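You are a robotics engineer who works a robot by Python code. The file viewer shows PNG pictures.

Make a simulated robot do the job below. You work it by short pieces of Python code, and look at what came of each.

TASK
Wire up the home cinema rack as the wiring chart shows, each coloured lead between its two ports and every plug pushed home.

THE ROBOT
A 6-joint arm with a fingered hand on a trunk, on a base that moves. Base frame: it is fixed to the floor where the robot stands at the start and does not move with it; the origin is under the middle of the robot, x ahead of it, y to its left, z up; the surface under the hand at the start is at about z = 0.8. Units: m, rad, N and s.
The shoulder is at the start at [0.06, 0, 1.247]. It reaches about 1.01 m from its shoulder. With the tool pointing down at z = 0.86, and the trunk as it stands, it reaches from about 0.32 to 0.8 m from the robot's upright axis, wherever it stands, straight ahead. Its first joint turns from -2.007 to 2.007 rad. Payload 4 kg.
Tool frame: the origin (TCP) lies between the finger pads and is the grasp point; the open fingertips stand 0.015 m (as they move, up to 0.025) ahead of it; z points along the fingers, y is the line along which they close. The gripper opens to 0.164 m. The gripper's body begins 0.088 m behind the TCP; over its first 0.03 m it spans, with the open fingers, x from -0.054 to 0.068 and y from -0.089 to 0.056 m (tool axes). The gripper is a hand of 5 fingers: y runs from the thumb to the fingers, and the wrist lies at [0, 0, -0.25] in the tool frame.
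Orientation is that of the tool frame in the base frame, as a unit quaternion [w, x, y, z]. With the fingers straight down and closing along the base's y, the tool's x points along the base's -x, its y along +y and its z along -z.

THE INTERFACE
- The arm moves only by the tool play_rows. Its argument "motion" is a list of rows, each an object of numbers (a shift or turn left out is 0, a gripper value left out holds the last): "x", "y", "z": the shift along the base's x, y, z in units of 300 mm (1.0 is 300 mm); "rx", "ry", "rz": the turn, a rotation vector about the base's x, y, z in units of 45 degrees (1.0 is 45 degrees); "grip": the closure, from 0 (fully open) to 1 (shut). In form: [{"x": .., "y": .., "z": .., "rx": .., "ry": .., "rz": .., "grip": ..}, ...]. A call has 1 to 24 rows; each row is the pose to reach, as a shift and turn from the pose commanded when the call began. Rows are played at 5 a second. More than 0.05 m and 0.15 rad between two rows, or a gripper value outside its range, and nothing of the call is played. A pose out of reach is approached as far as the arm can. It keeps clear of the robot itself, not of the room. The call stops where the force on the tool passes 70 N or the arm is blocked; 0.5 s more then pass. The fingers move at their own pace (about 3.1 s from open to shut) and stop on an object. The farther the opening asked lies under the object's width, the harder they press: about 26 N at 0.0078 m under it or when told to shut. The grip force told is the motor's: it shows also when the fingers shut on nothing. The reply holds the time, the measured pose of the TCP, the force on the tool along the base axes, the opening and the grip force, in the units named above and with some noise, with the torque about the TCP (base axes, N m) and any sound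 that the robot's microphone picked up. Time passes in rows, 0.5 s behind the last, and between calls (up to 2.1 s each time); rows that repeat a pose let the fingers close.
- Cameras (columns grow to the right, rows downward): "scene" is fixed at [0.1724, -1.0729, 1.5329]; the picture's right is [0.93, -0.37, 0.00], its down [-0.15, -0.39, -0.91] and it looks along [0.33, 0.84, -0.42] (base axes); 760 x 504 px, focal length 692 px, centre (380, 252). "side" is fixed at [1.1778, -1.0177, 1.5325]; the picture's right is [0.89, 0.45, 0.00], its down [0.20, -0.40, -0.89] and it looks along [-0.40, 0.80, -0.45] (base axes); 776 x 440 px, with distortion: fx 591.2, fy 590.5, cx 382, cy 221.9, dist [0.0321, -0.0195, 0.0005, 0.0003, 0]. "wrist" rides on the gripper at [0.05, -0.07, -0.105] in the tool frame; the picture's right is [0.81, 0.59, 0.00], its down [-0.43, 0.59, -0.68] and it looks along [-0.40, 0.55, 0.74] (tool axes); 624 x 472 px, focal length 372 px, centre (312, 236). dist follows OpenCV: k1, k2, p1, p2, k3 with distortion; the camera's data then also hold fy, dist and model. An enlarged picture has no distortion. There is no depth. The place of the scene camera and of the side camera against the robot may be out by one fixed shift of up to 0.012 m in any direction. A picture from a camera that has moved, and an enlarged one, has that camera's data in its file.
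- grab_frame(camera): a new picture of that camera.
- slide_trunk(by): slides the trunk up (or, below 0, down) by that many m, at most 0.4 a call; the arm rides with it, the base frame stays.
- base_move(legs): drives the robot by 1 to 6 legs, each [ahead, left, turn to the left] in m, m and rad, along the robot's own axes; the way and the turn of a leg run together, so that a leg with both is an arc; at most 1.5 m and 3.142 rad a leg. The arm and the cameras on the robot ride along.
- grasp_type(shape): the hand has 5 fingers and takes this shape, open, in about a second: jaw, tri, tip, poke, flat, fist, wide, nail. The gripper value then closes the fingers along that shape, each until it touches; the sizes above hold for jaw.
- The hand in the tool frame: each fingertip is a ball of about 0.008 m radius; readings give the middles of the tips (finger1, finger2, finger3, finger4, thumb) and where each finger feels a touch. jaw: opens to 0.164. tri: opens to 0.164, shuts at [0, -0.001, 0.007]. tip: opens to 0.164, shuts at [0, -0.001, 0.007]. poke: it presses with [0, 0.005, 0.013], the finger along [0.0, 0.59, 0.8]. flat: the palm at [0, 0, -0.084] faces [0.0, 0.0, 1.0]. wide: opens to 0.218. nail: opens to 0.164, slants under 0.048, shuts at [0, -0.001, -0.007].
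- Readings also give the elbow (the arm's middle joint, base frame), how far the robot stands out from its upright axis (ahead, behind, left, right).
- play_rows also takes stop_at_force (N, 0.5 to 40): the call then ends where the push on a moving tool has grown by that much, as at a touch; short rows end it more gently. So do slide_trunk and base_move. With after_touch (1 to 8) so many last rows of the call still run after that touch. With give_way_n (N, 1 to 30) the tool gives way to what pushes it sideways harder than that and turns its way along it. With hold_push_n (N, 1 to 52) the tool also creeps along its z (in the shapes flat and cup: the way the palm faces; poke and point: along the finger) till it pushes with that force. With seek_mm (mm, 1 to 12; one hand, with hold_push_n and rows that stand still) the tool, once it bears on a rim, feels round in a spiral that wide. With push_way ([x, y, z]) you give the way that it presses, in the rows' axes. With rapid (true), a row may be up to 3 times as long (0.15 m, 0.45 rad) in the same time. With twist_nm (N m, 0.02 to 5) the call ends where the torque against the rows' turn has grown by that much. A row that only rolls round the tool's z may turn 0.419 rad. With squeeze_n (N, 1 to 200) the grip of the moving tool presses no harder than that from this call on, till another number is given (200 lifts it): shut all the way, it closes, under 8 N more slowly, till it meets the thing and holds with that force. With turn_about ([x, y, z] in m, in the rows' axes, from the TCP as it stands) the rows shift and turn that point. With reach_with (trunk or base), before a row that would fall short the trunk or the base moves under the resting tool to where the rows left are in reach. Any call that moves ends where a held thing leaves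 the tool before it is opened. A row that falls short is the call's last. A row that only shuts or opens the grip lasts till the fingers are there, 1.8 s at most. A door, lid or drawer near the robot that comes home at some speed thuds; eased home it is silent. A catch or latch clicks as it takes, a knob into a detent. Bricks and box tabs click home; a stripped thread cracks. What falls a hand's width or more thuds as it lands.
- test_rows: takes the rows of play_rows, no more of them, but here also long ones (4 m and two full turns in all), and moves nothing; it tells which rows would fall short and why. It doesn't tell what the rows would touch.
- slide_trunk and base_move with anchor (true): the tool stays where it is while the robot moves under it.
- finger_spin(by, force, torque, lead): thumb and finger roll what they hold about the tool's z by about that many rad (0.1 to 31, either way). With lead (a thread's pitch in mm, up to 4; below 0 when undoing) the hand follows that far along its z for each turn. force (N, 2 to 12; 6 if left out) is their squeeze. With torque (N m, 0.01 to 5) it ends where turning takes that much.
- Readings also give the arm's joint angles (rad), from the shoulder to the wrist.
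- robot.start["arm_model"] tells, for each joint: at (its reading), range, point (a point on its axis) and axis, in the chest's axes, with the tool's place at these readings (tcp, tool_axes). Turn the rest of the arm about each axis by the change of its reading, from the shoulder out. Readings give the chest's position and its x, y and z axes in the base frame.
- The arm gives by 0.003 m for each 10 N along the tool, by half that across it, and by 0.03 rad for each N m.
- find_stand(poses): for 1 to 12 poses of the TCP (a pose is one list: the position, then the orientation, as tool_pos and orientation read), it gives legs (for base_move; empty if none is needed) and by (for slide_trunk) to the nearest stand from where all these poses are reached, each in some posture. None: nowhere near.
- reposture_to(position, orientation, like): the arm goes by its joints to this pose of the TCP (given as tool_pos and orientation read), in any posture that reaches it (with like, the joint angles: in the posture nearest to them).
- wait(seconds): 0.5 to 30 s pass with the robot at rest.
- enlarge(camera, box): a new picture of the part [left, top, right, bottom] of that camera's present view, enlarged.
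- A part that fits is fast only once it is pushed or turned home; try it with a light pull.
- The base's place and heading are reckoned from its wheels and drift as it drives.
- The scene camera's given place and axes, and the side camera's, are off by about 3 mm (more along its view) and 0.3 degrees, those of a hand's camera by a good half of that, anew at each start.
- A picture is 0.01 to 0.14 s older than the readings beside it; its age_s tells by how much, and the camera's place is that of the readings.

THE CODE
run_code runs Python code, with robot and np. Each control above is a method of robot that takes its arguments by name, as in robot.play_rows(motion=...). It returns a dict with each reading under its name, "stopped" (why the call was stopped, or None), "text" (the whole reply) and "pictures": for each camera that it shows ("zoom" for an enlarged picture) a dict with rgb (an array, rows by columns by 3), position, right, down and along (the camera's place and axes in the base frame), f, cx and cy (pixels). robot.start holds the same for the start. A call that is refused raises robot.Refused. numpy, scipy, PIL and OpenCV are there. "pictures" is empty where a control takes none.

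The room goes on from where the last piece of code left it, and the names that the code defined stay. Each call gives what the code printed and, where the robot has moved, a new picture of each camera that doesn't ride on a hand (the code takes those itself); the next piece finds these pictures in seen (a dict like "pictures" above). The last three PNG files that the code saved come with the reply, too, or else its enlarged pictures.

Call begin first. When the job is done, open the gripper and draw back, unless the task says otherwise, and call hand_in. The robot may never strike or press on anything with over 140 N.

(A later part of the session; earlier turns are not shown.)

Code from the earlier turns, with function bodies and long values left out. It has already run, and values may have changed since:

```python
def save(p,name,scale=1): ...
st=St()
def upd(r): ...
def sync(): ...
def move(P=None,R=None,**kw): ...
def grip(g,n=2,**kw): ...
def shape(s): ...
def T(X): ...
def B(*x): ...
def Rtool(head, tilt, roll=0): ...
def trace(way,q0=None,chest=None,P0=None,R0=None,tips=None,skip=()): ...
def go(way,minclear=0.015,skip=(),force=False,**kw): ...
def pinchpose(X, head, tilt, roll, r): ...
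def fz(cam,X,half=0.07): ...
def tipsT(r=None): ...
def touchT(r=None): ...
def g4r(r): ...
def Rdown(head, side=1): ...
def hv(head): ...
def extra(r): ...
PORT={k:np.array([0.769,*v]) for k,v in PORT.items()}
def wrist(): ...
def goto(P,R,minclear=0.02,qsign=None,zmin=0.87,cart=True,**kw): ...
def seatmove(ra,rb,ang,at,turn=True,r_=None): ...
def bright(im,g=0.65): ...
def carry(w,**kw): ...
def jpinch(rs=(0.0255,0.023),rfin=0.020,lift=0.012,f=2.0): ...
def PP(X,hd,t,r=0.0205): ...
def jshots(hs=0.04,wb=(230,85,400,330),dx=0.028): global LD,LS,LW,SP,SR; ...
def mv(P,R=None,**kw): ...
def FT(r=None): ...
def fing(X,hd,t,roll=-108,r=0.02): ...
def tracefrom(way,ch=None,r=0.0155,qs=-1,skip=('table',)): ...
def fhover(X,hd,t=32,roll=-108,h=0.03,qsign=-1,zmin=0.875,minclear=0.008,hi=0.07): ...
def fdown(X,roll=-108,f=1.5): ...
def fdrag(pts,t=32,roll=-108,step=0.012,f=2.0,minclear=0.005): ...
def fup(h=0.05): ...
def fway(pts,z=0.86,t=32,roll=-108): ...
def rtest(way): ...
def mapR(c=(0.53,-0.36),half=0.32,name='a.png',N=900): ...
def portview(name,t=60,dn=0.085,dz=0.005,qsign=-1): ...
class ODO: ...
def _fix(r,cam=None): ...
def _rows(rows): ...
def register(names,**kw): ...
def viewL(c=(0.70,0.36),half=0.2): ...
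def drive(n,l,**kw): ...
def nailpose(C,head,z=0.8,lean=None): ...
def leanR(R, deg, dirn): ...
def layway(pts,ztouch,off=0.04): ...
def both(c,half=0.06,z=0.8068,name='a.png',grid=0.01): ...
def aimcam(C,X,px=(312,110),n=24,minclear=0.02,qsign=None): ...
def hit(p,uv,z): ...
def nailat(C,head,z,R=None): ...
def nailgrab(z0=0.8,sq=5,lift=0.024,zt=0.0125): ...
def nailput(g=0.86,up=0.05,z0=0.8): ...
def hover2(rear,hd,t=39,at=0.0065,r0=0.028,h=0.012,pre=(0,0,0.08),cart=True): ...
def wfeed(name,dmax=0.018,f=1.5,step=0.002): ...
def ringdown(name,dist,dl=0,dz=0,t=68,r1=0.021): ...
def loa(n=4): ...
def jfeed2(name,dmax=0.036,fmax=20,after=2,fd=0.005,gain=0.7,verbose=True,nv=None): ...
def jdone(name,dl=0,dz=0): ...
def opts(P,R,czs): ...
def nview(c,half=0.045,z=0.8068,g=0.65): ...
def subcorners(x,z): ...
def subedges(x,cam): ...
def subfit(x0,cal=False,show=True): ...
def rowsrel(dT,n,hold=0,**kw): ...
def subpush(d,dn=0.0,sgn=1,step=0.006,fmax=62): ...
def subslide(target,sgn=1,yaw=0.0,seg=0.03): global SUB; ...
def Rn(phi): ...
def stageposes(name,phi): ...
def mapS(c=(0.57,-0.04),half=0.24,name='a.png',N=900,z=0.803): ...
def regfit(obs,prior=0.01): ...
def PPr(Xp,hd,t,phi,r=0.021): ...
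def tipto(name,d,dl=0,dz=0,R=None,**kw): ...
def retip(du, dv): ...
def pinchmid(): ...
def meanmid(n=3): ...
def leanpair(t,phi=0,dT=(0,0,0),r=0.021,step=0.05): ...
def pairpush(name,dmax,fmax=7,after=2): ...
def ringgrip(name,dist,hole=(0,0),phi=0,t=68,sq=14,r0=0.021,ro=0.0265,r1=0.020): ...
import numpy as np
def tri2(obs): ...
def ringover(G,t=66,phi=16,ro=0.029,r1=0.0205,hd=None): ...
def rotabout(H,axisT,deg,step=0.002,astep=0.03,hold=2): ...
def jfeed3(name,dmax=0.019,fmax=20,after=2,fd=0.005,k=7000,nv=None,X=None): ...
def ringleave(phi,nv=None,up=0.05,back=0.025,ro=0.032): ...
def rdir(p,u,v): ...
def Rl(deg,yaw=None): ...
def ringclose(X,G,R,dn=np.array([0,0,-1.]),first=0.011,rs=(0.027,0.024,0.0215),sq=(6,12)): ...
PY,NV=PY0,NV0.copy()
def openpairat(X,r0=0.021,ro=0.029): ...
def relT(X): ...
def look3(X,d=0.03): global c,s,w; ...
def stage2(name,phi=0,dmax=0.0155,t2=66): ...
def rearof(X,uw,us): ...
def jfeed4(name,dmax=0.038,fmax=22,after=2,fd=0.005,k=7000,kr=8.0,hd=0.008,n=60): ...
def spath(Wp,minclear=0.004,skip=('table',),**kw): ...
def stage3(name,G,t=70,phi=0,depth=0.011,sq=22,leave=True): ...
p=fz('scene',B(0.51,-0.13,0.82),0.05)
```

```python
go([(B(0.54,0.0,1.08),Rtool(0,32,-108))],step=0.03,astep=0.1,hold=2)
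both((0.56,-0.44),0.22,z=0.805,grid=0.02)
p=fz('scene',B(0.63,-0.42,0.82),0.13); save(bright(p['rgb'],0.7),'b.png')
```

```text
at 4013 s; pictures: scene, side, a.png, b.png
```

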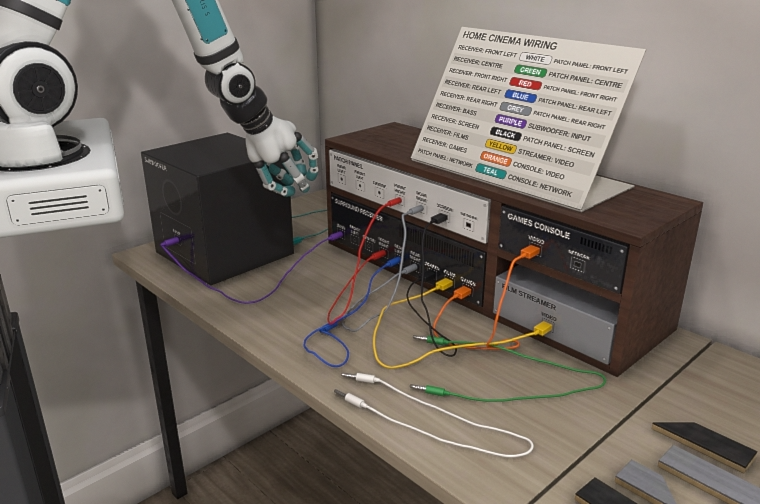

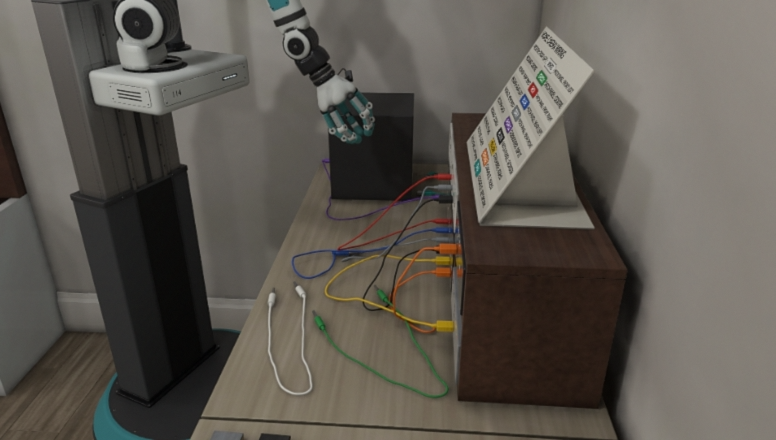

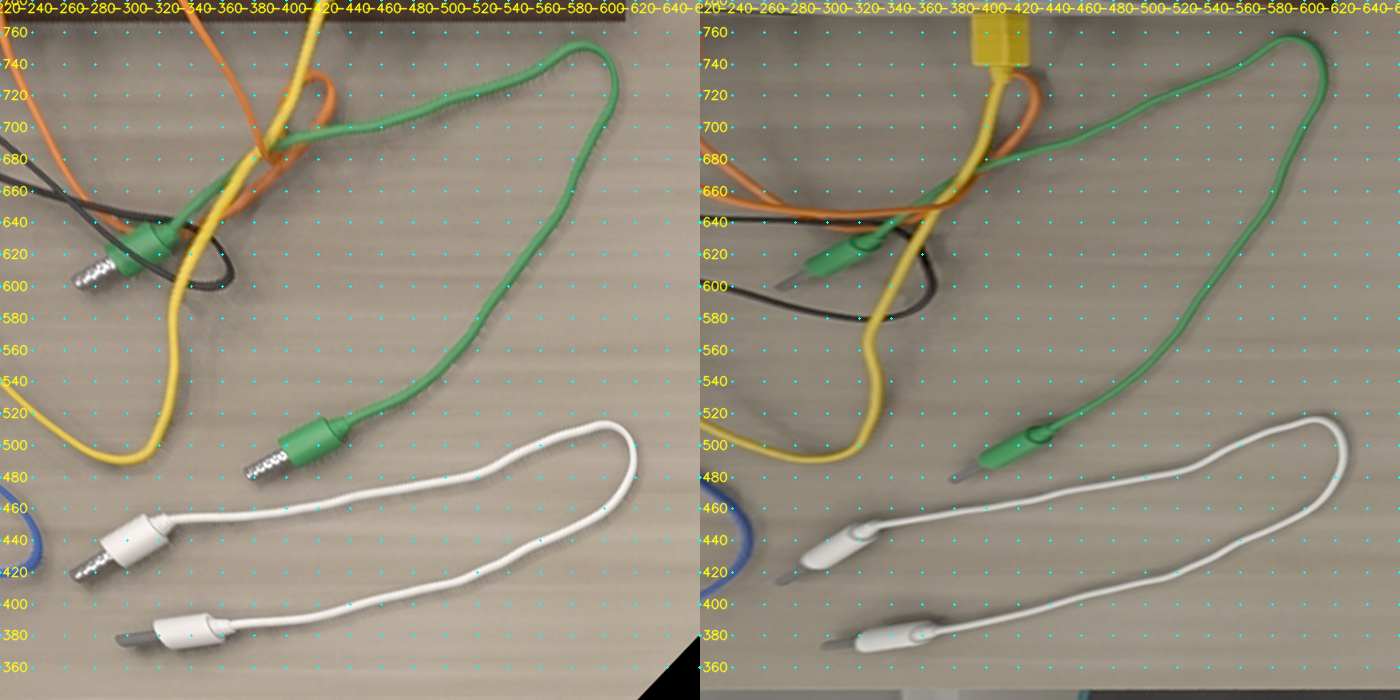

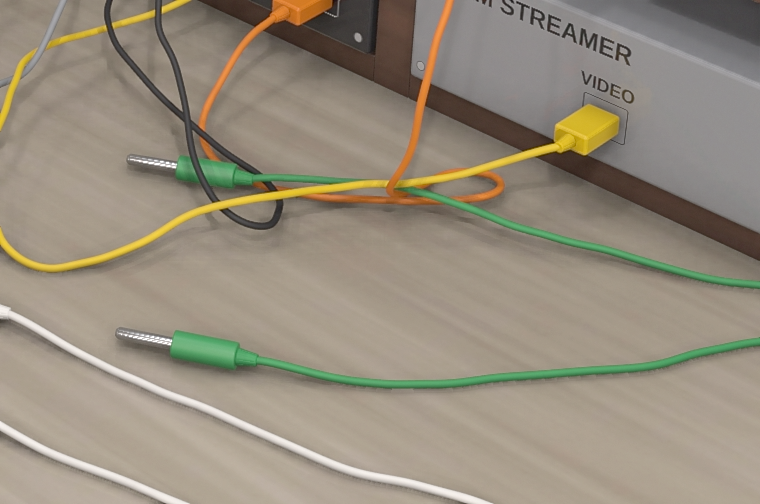

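```python
go([(B(0.50,-0.25,1.08),Rtool(-20,32,-108))],step=0.03,astep=0.1,hold=0)
shape('nail'); grip(0.87,2,squeeze_n=200)
goto(B(0.49,-0.41,1.0),Rdown(118),qsign=1,cart=False,zmin=0.97)
nailat((0.501,-0.413),118,0.86); print(st.r['joint angles'],tipsT())
w=nview((0.5,-0.413),half=0.05)
Ro=leanR(Rdown(118),35,-62)
Wp=[(B(0.50,-0.45,0.88),Rdown(118)),(B(0.52,-0.58,1.0),leanR(Rdown(118),15,-62)),(B(0.54,-0.70,1.17),Ro),(B(0.54,-0.72,1.33),leanR(Rdown(118),45,-62))]
for i in range(1,5):
    tr=trace(Wp[:i],skip=('table',)); print(np.round(tr['q'],2),tr['margin'],tr['maxstep'],tr['err'],tr['clear'])
print(rtest(Wp))
```

```text
[0.344, 1.192, 0.0, 1.393, 0.005, 0.555, -1.213] [[ 0.4145 -0.3316  0.8698]
 [ 0.5088 -0.3977  0.866 ]
 [ 0.5191 -0.4168  0.8665]
 [ 0.5195 -0.5293  0.8676]
 [ 0.4838 -0.423   0.8678]]
[ 0.39  1.19  0.    1.32 -0.    0.63 -1.25] 0.79 0.03 0.0 {}
[ 0.48  1.06  0.    1.23 -0.1   0.6  -1.27] 0.79 0.03 0.0 {}
[ 0.54  0.93  0.    1.1  -0.19  0.51 -1.28] 0.79 0.03 0.0 {}
[ 0.55  0.74  0.    1.09 -0.21  0.54 -1.29] 0.79 0.03 0.0 {}
every row is in reach
fingertips at the last pose, as now bent (base frame): [[0.672, -0.447, 1.257], [0.762, -0.458, 1.327], [0.773, -0.468, 1.342], [0.792, -0.552, 1.414], [0.745, -0.488, 1.335]]
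at 4030 s; pictures: scene, side, a.png
```

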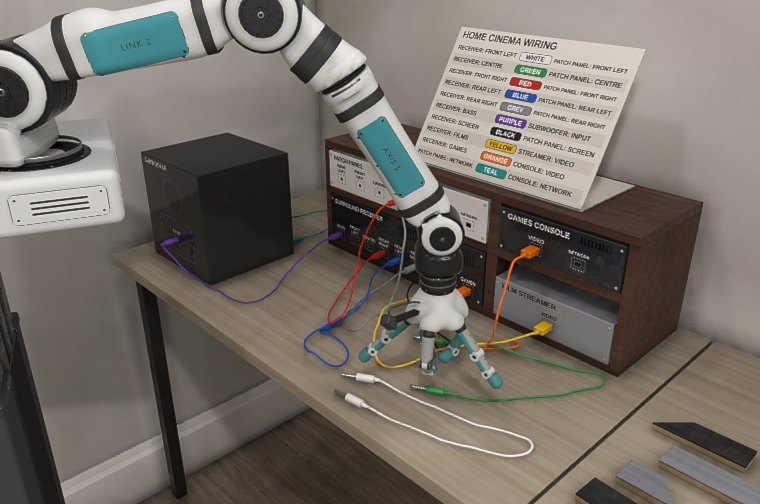

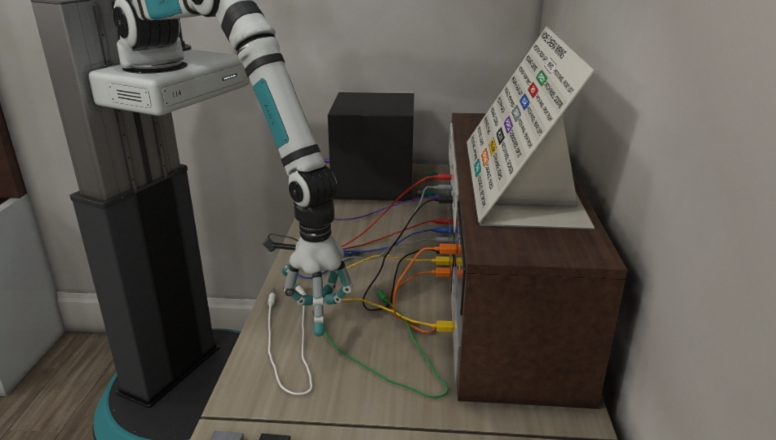

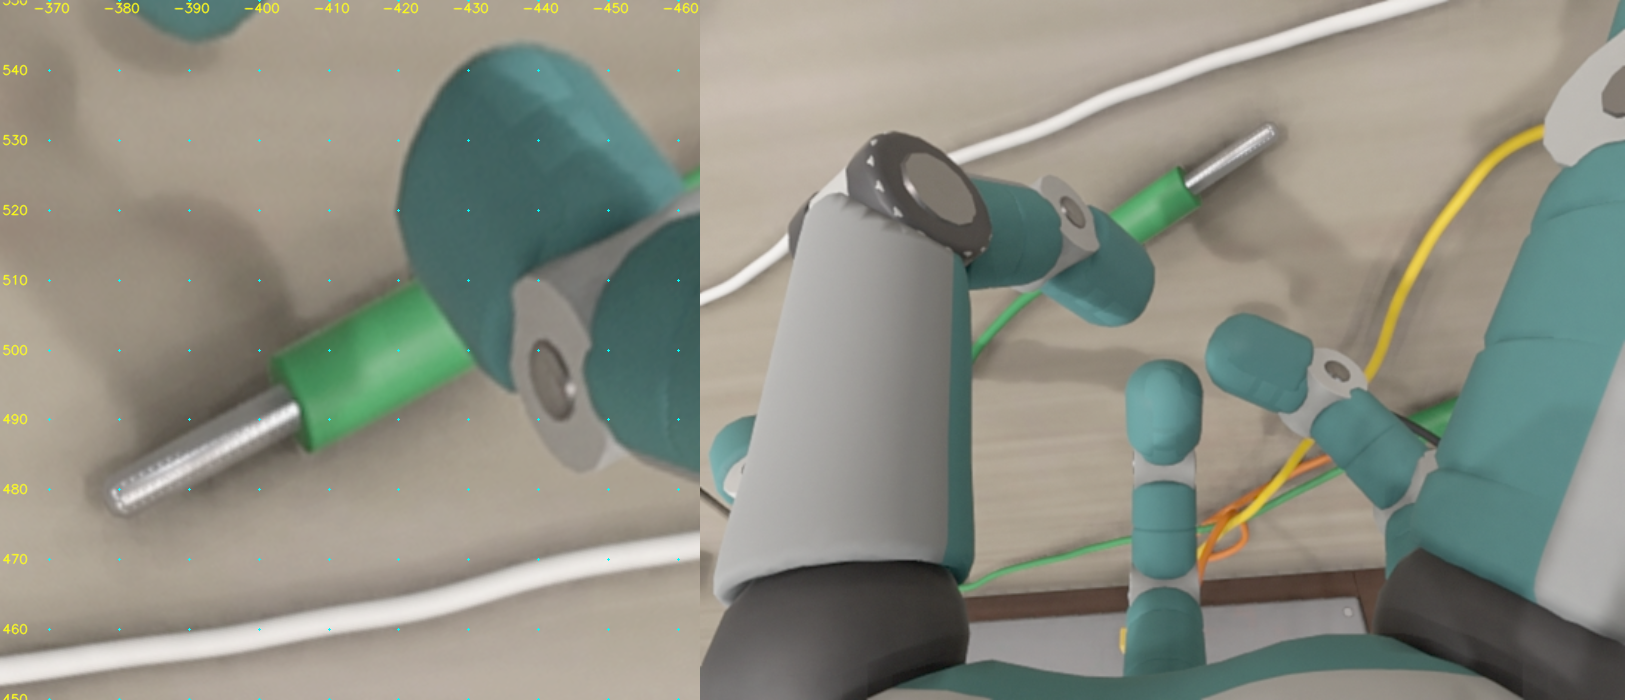

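```python
nailat((0.4999,-0.4184),118,0.83); nailgrab(0.8)
upd(robot.play_rows(motion=[{'grip':1.0}]*2,squeeze_n=9))
Wp=[(B(0.505,-0.44,0.88),Rdown(125)),(B(0.52,-0.58,0.98),leanR(Rdown(160),15,-62)),(B(0.54,-0.70,1.10),leanR(Rdown(175),35,-62)),(B(0.54,-0.74,1.2),leanR(Rdown(180),42,-62))]
print(rtest(Wp))
spath(Wp,step=0.012,hold=2)
p=fz('scene',B(0.65,-0.42,0.86),0.13); save(bright(p['rgb'],0.7),'b.png')
```

```text
down [-0.6 -0.   2.7] [0.81   0.808  0.807  0.8082 0.8082] [2, 3, 5]
0.0127 4.9 [-0.3 -0.3  4. ] [1, 2, 3, 4, 5] None
0.0126 5.1 [ 0.1 -0.3 -0.1] {2: [0.4994, -0.4092, 0.8306], 3: [0.508, -0.4227, 0.8308], 5: [0.491, -0.4224, 0.8309]} None
every row is in reach
fingertips at the last pose, as now bent (base frame): [[0.699, -0.562, 1.183], [0.756, -0.488, 1.194], [0.769, -0.481, 1.199], [0.858, -0.481, 1.244], [0.767, -0.504, 1.211]]
[-0.3 -0.1  0.1] [2, 3, 5]  | [-0.  -0.1 -0.3] [2, 3, 5]  | [ 0.  -0.4 -0.4] [2, 3, 5]  | [ 0.2  0.1 -0.1] [2, 3, 5]  |
at 4055 s; pictures: scene, side, b.png
```

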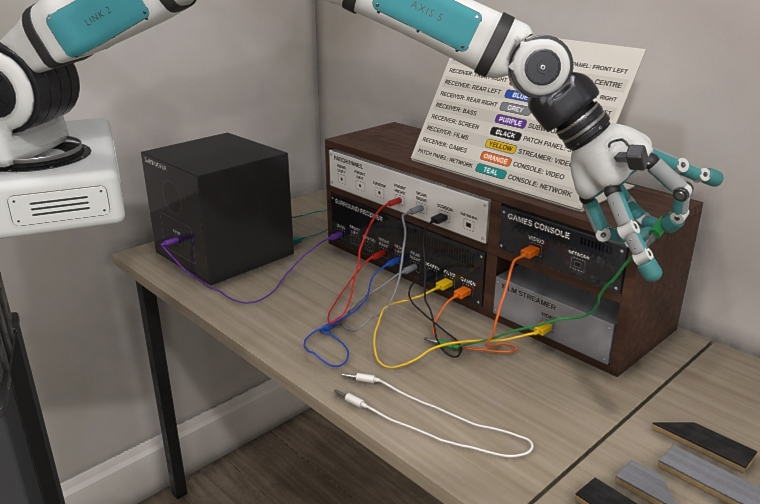

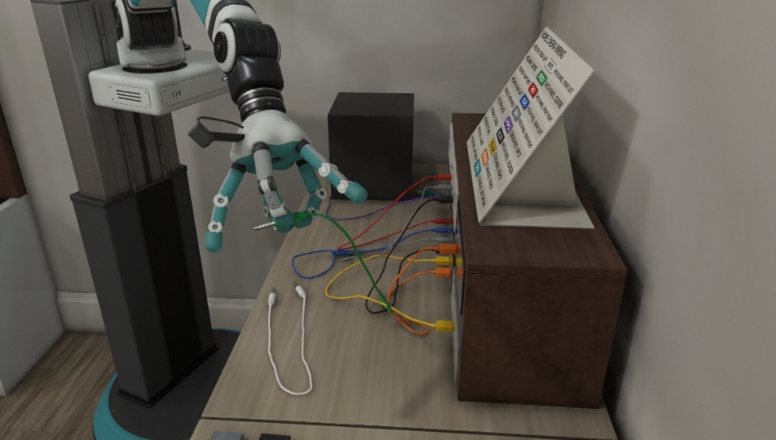

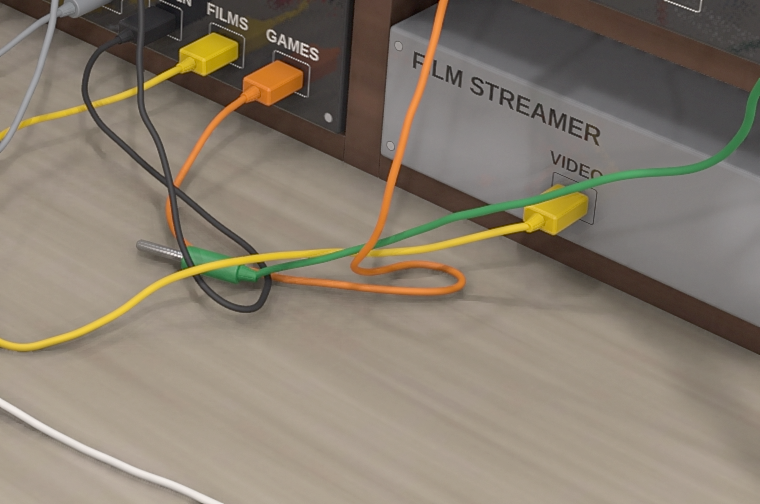

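```python
Wp=[(B(0.52,-0.77,1.26),leanR(Rdown(180),46,-62)),(B(0.50,-0.79,1.31),leanR(Rdown(180),50,-62)),(B(0.49,-0.79,1.37),leanR(Rdown(180),52,-62))]
print(rtest(Wp))
spath(Wp,step=0.008,hold=2)
p=fz('scene',B(0.6,-0.5,0.92),0.2); save(bright(p['rgb'],0.7),'b.png')
```

```text
every row is in reach
fingertips at the last pose, as now bent (base frame): [[0.675, -0.627, 1.351], [0.728, -0.553, 1.361], [0.741, -0.546, 1.367], [0.822, -0.538, 1.424], [0.737, -0.567, 1.382]]
[ 0.2  0.1 -0.4] [2, 3, 5]  | [-0.  -0.1 -0.3] [2, 3, 5]  | [ 0.2  0.2 -0.3] [2, 3, 5]  |
at 4063 s; pictures: scene, side, b.png
```

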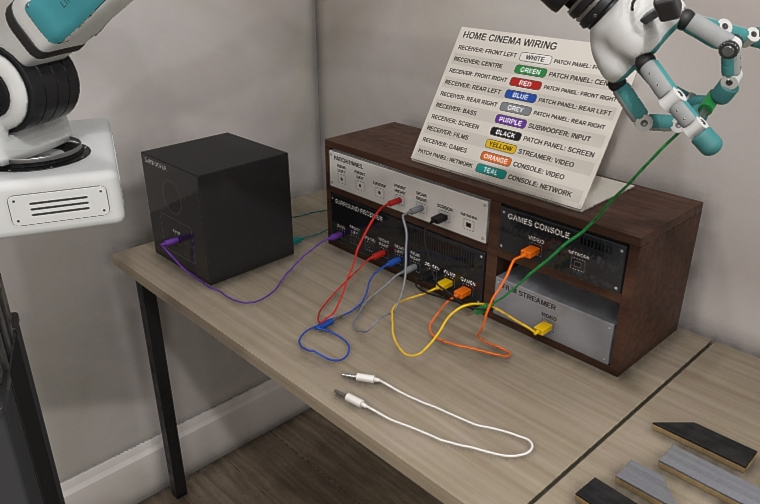

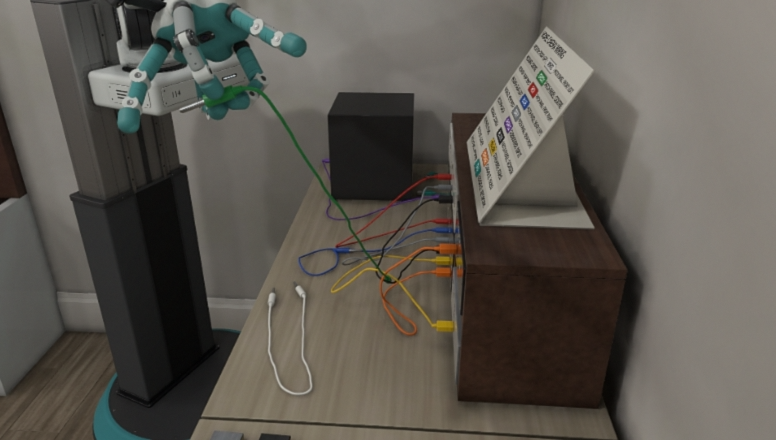

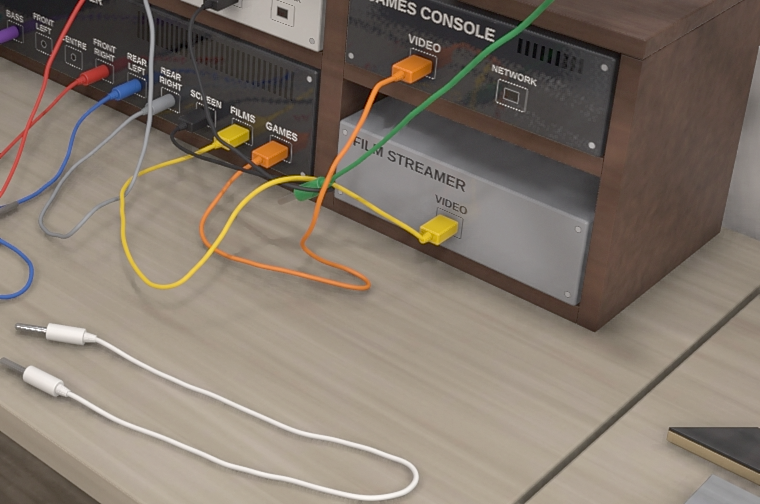

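```python
pq=T(tri2([(seen['scene'],480,310),(seen['side'],388,279)])); print(pq)
p=fz('scene',B(pq),0.04); save(bright(p['rgb'],0.7),'b.png')
p=fz('side',B(pq),0.04); save(bright(p['rgb'],0.7),'a.png')
print(T(upd(robot.wait(seconds=1))['mean force']))
```

```text
[ 0.6454 -0.3915  0.9076]
[-0.0407  0.5665 -0.53  ]
at 4064 s; pictures: scene, side, b.png, a.png
```

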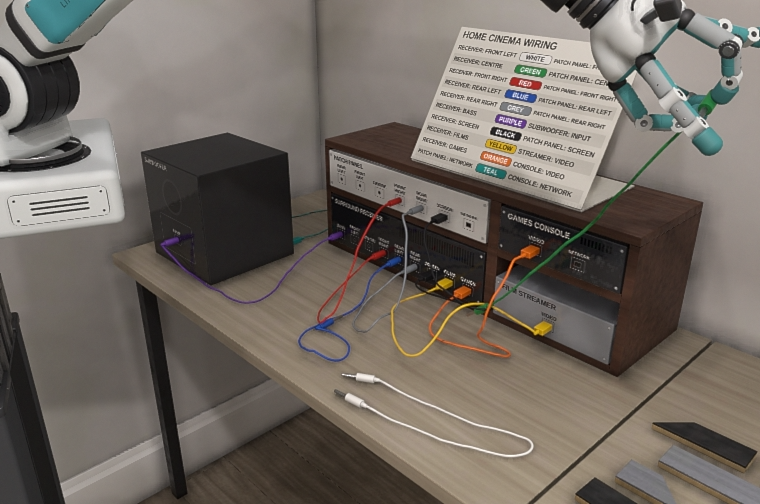

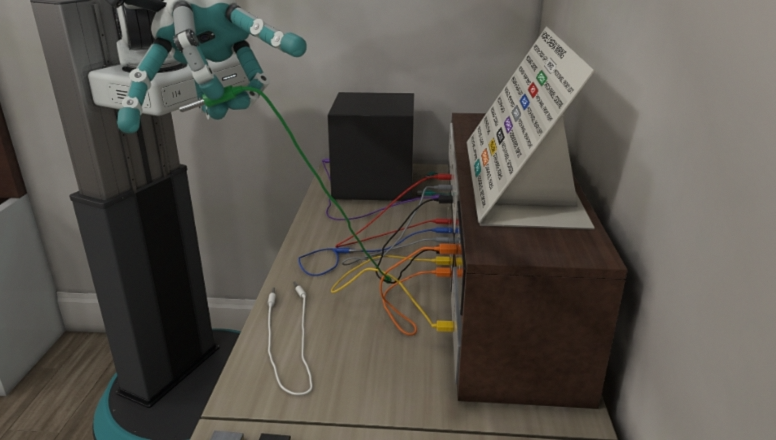

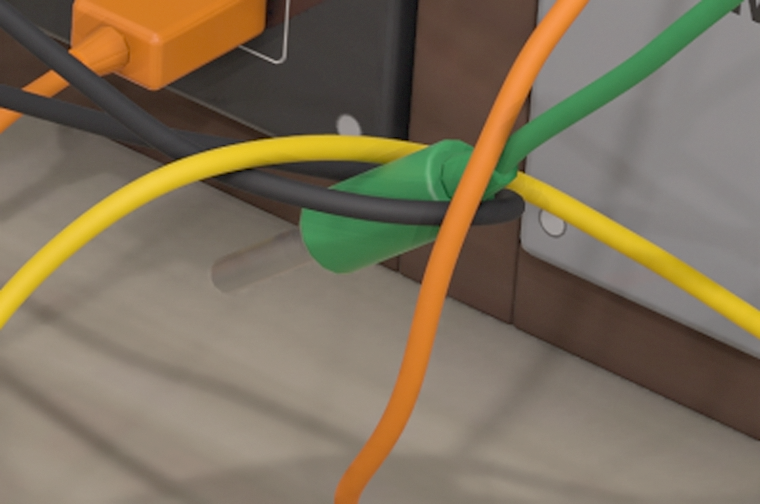

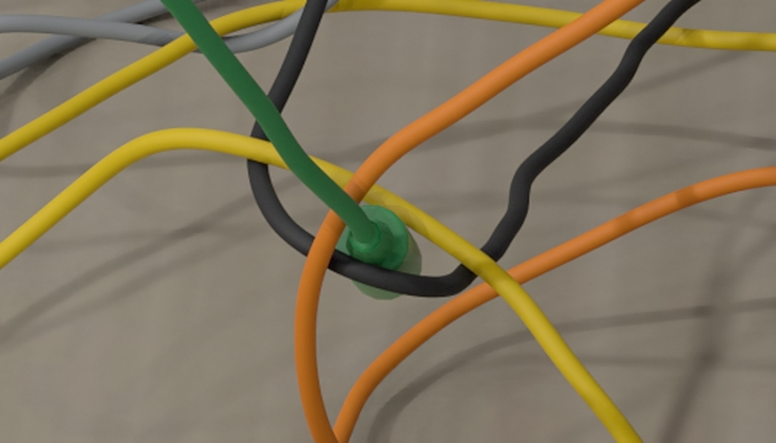

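```python
d=np.array([-0.35,-0.45,0.82]); d/=np.linalg.norm(d)
for i in range(14):
    r=move(st.P+B(d)*0.006,hold=3,quiet=True); F=T(r['mean force']); print(F.round(1),extra(r) or '',end=' | ')
    if np.linalg.norm(F)>2.5 or len(touchT())<3: break
p=fz('scene',B(pq+[0,-0.03,0.03]),0.1); save(bright(p['rgb'],0.7),'b.png'); print(T(st.P),list(touchT()))
```

```text
[ 0.5  0.3 -0.6]  | [ 0.1  0.3 -0.6]  | [ 0.1  0.4 -0.4]  | [-0.1  0.2 -0.9]  | [ 0.2  0.8 -0.3]  | [ 0.1  0.3 -0.8]  | [ 0.  -0.1 -0.1]  | [-0.2 -0.1 -0.5]  | [-0.1 -0.1 -0.1]  | [-0.2 -0.2 -0.1]  | [ 0.3 -0.6 -0.4]  | [ 0.   0.1 -0.4]  | [-0.4 -0.2 -0.2]  | [ 0.2 -0.3 -0.4]  | [ 0.4606 -0.8278  1.439 ] [2, 3, 5]
at 4077 s; pictures: scene, side, b.png
```

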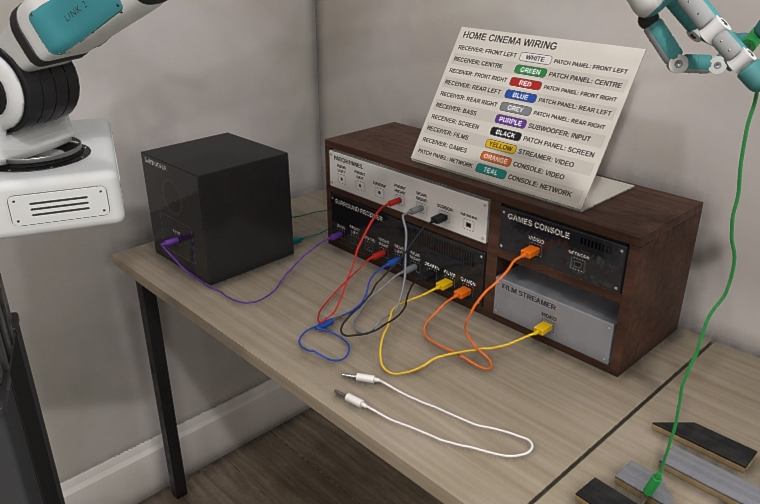

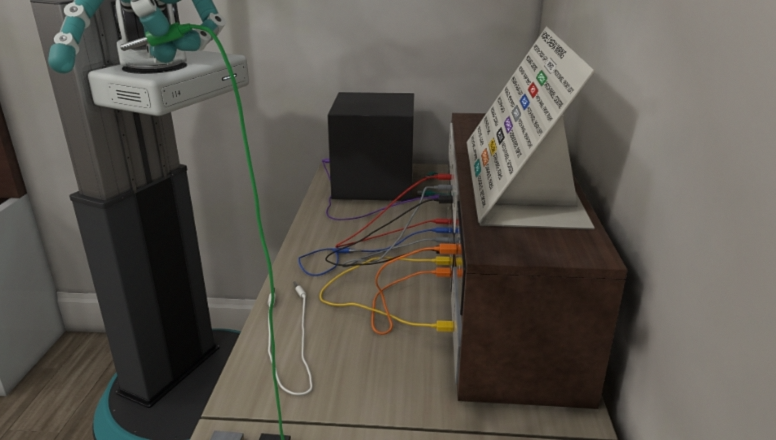

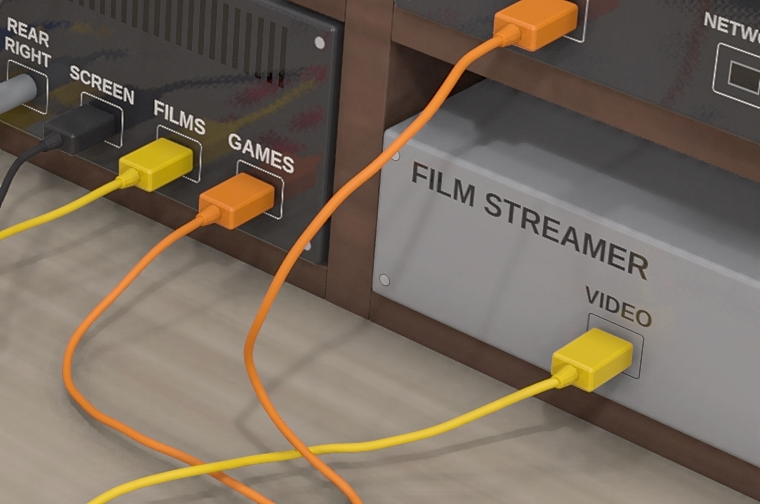

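```python
Wp=[(B(0.46,-0.80,1.49),leanR(Rdown(180),52,-62)),(B(0.50,-0.68,1.50),leanR(Rdown(170),45,-58)),(B(0.52,-0.58,1.49),leanR(Rdown(160),42,-50))]
print(rtest(Wp)); spath(Wp,step=0.008,hold=0); robot.wait(seconds=2)
p=fz('scene',B(0.5,-0.85,0.82),0.15); save(bright(p['rgb'],0.7),'b.png')
```

```text
every row is in reach
fingertips at the last pose, as now bent (base frame): [[0.62, -0.395, 1.441], [0.682, -0.343, 1.484], [0.695, -0.341, 1.494], [0.769, -0.373, 1.553], [0.686, -0.366, 1.497]]
[ 0.2  0.1 -0.7] [2, 3, 5]  | [-0.5 -0.4 -0.4] [2, 3, 5]  | [-0.1 -0.1 -0.8] [2, 3, 5]  |
at 4090 s; pictures: scene, side, b.png
```

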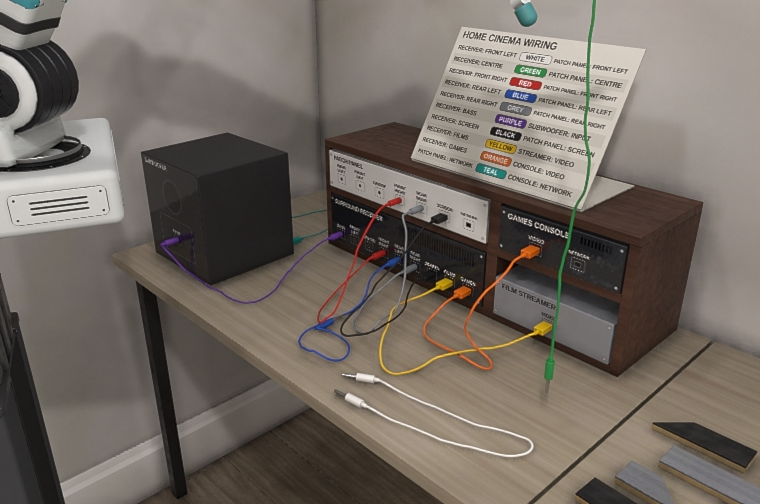

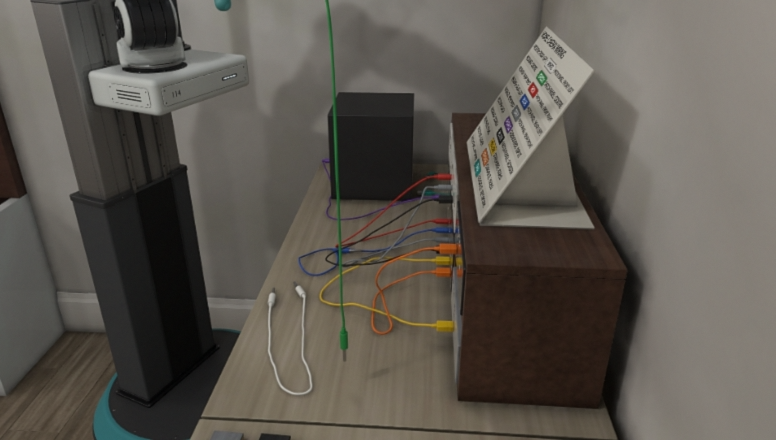

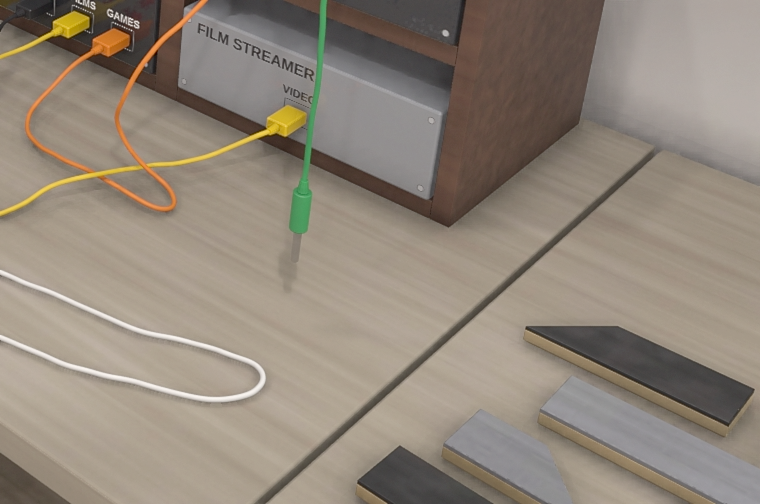

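```python
Wp=[(B(0.52,-0.56,1.42),leanR(Rdown(150),36,-48)),(B(0.47,-0.44,1.29),leanR(Rdown(130),15,-45)),(B(0.44,-0.30,1.15),Rdown(105)),(B(0.425,-0.16,1.01),leanR(Rdown(90),6,170)),(B(0.42,-0.05,0.90),leanR(Rdown(80),12,170)),(B(0.425,0.02,0.84),leanR(Rdown(72),13,162))]
for i in range(1,7):
    tr=trace(Wp[:i],skip=('table',)); print(np.round(tr['q'],2),tr['margin'],tr['maxstep'],tr['err'],tr['clear'])
print(rtest(Wp))
```

```text
[ 0.48  0.34  0.    1.42  0.02  0.75 -1.92] 0.64 0.06 0.0 {}
[ 0.41  0.28  0.    1.72 -0.    0.87 -1.48] 0.54 0.06 0.0 {}
[ 0.24  0.35  0.    2.01 -0.    0.79 -0.88] 0.54 0.06 0.0 {}
[-0.04  0.57  0.    2.17 -0.04  0.5  -0.3 ] 0.39 0.06 0.0 {}
[-0.3   0.88  0.    2.06  0.04  0.41  0.05] 0.39 0.06 0.0 {}
[-0.45  1.06  0.    1.94  0.23  0.36  0.15] 0.39 0.06 0.0 {}
every row is in reach
fingertips at the last pose, as now bent (base frame): [[0.354, 0.258, 0.839], [0.4, 0.179, 0.842], [0.4, 0.162, 0.841], [0.361, 0.071, 0.842], [0.376, 0.17, 0.847]]
at 4090 s; pictures: scene, side
```

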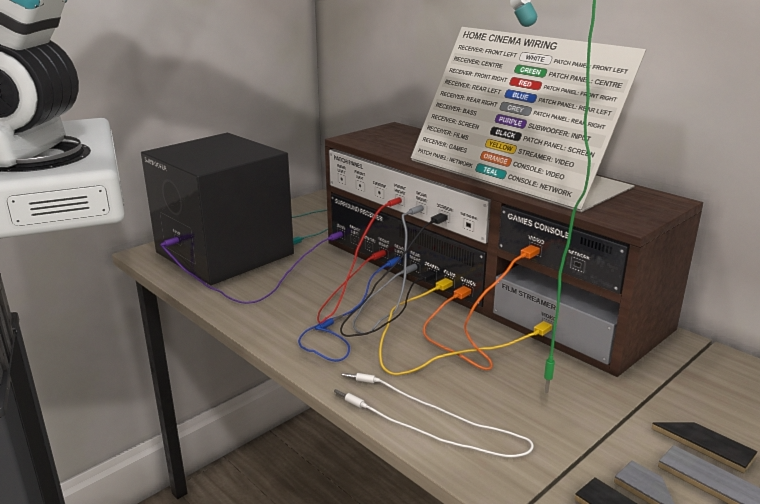

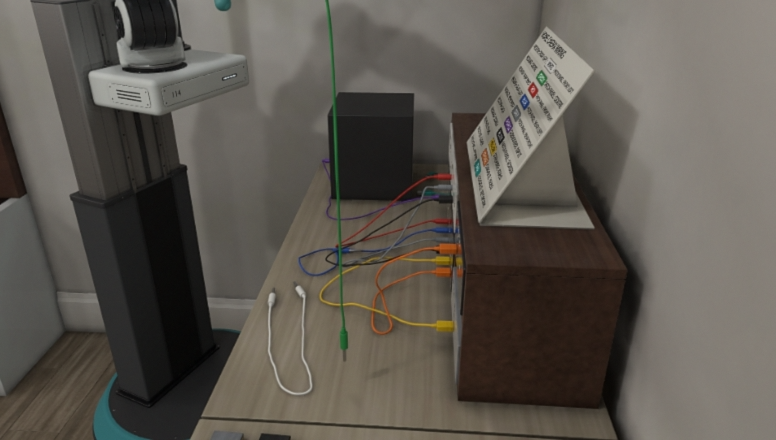

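```python
spath(Wp,step=0.012,hold=0); robot.wait(seconds=0.5); sync()
w=wrist(); save(bright(w['rgb'],0.65),'a.png')
```

```text
[-0.2 -0.6 -0.1] [2, 3, 5]  | [-0.6  0.4 -0.5] [2, 3, 5]  | [ 0.4 -0.   0.3] [2, 3, 5]  | [-0.1 -0.3  0. ] [2, 3, 5]  | [-0.4 -0.2 -0.4] [2, 3, 5]  | [ 0.3 -0.6 -0.5] [2, 3, 5]  |
at 4110 s; pictures: scene, side, a.png
```

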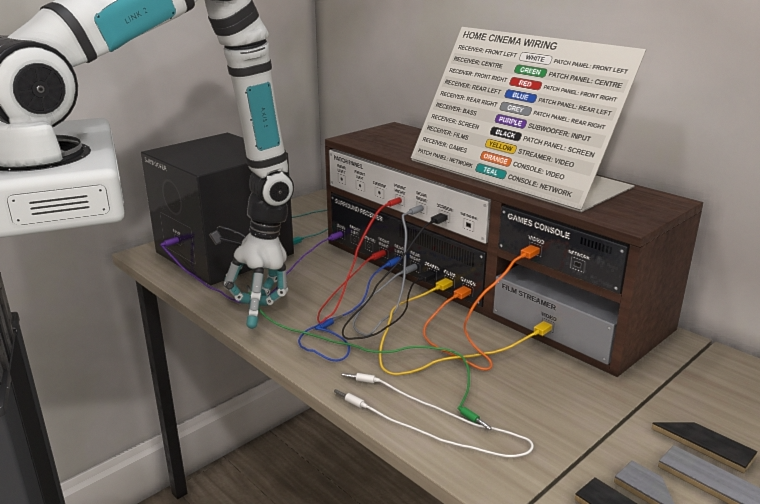

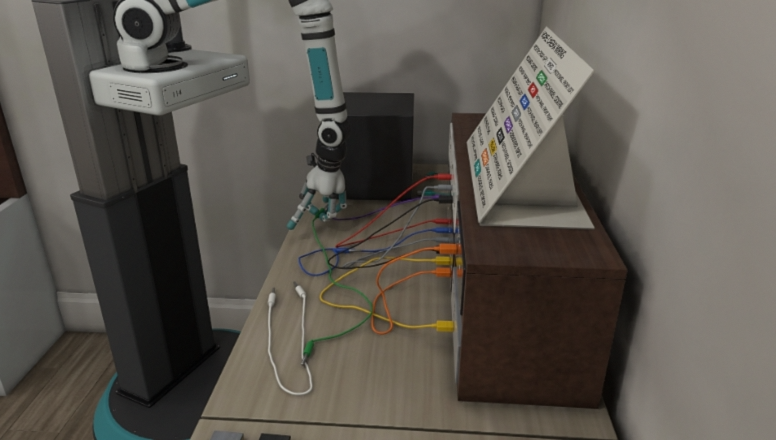

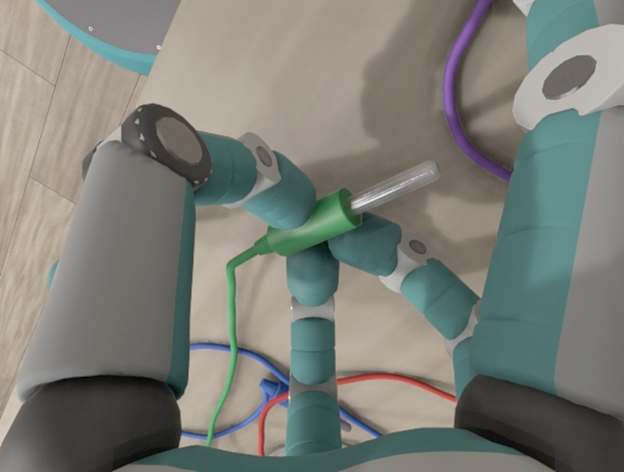

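```python
spath([(B(0.418,0.005,0.835),leanR(Rdown(80),13,170))],step=0.006,hold=1); nailput(up=0.06)
w=nview((0.42,0.0),half=0.07)
```

```text
[ 0.2  0.8 -0.8] [2, 3, 5]  | 
down [ 0.1 -0.4  1.9] [0.8061 0.8087 0.8086 0.8098 0.8143] [1, 2, 3, 5]
0.0237 [1, 2, 3] None
[]
at 4124 s; pictures: scene, side, a.png
```

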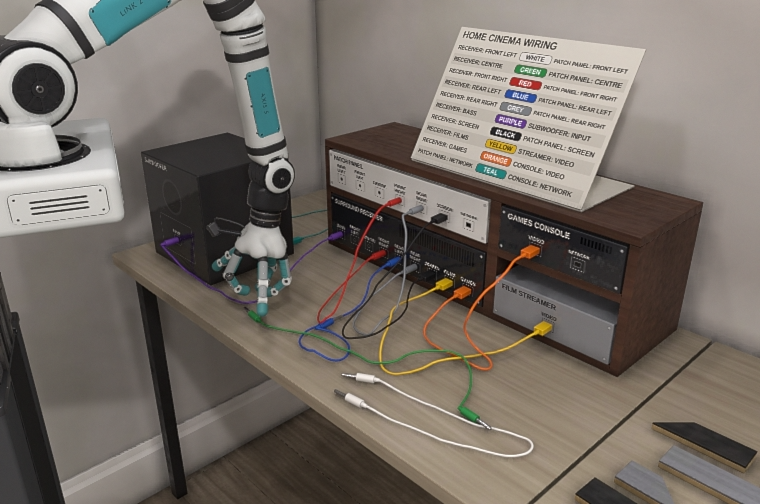

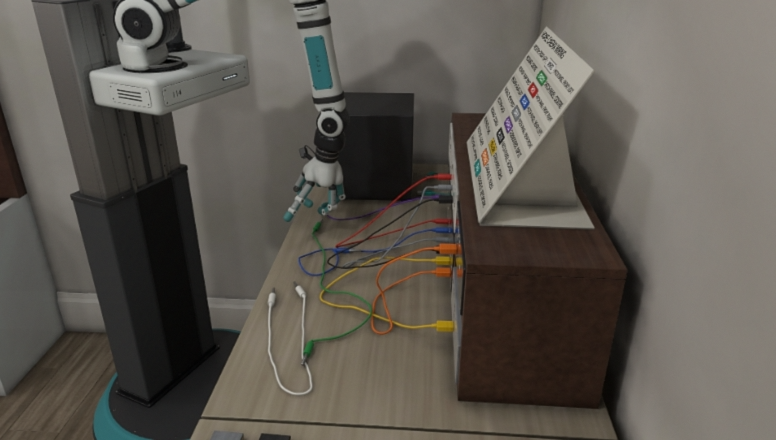

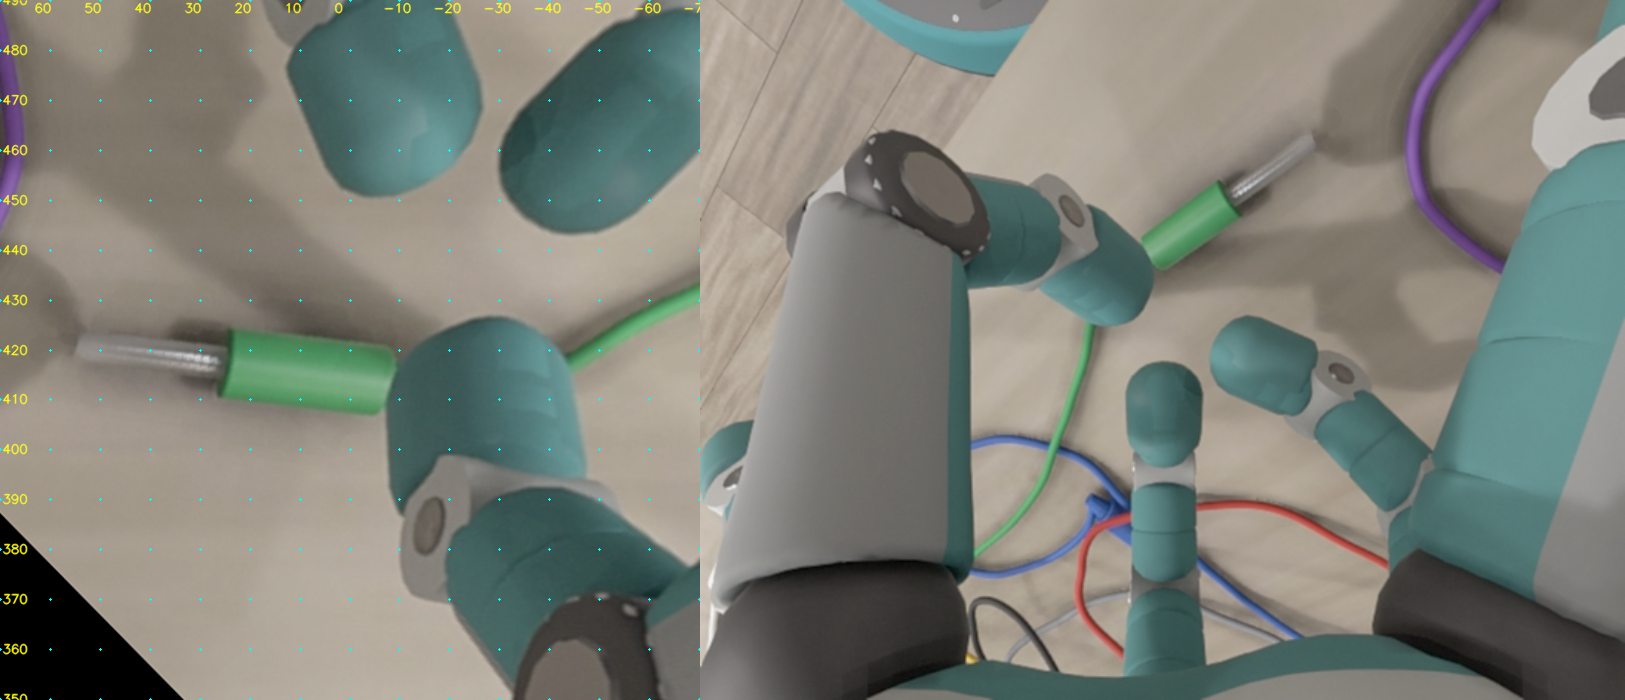

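```python
def tojaw(rear,hd,t=39,up=0.14,back=0.02):
    if st.r['shape']!='jaw':
        if T(st.P)[2]<0.93: mv(st.P+[0,0,0.95-T(st.P)[2]],step=0.025,hold=0)
        shape('jaw')
    grip(g4r(0.028),2,squeeze_n=200)
    P,R=pinchpose(B(rear[0],rear[1],0.808),hd,t,-72,0.028)
    if st.r['joint angles'][5]>-0.2: goto(P-B(hv(hd))*back+[0,0,up],R,qsign=-1,cart=False,zmin=0.92)
    hover2(rear,hd,t=t)
tojaw((0.4137,-0.007),83)
```

```text
[ 0.4138 -0.0011  0.8203] [-0.035, 1.175, 0.0, 2.019, -1.726, -0.67, 1.801]
at 4136 s; pictures: scene, side, a.png
```

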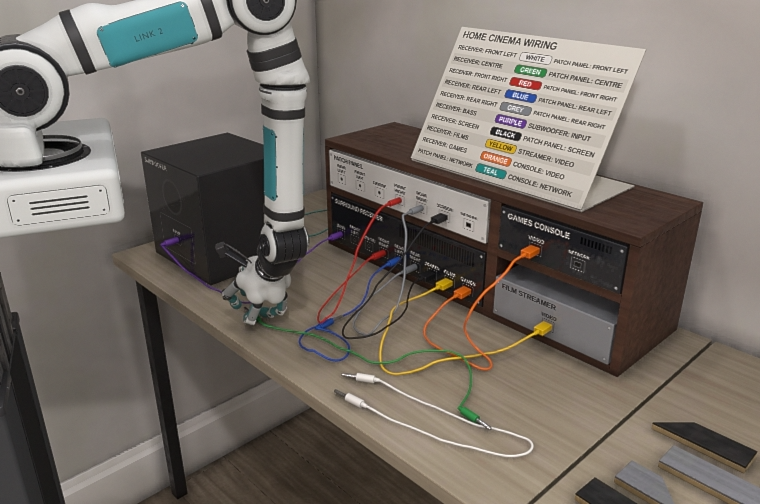

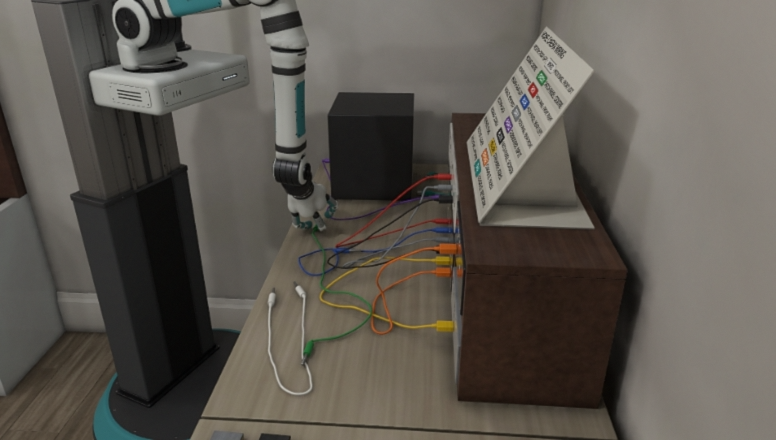

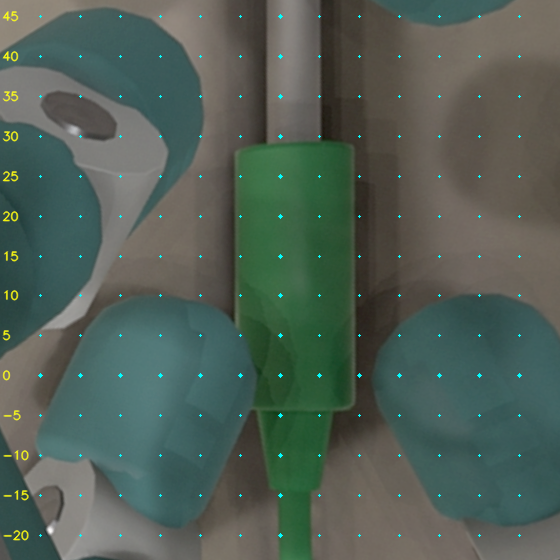

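```python
seatmove(-0.004,-0.0019,0,0.0065); jpinch(rs=(0.0255,),rfin=0.021,lift=0.008)
X=PORT['rC']
Wc=[PP((0.42,0.02,0.85),80,39,0.021),PP((0.46,0.095,0.865),55,39,0.021),PP((0.55,0.08,0.865),20,39,0.021),PP((0.63,0.048,0.86),2,39,0.021),PP((X[0]-0.082,X[1],X[2]+0.003),PY,39,0.021)]
tr=trace(Wc); print(tr)
assert tr['margin']>0.05 and all(v[0]>0.008 for v in tr['clear'].values())
for p in Wc: carry([p],hold=1,step=0.01); print(FT().round(1),list(touchT()))
robot.wait(seconds=1); sync(); jshots(hs=0.045)
```

```text
[0.2 0.6 3.3] [0.8095 0.8089] {3: [0.4304, -0.0028, 0.8002], 4: [0.3998, 0.0009, 0.7999]}
0.0255 [-0.2 -0.5  3.6] [0.809  0.8097] {3: [0.4282, -0.0038, 0.8015], 4: [0.4009, 0.0005, 0.8011]}
lift {3: [0.4218, 0.0039, 0.8159], 4: [0.4087, 0.006, 0.8165]} [[19.6, -5.8, 6.0], [13.2, 16.2, 6.7], [-12.5, 18.5, 6.2], [-19.9, -7.1, 7.3], [0.2, -20.3, 6.4]]
{'q': array([-0.51,  1.18,  0.  ,  1.7 ,  0.2 , -0.42,  1.8 ]), 'margin': 0.36, 'maxstep': 0.1, 'err': 0.0, 'clear': {'table': (0.026, 'tip'), 'sub': (0.037, 'cam'), 'rack': (0.041, 'knuckle'), 'pl_rFR': (0.025, 'tip')}}
[-0.  -0.1 -0.7] [3, 4]
[ 0.1  0.1 -0.3] [3, 4]
[-0.2  0.8 -0.6] [3, 4]
[ 0.4  0.3 -0.7] [3, 4]
[-0.6 -0.3  0.3] [3, 4]
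at 4160 s; pictures: scene, side, a.png
```

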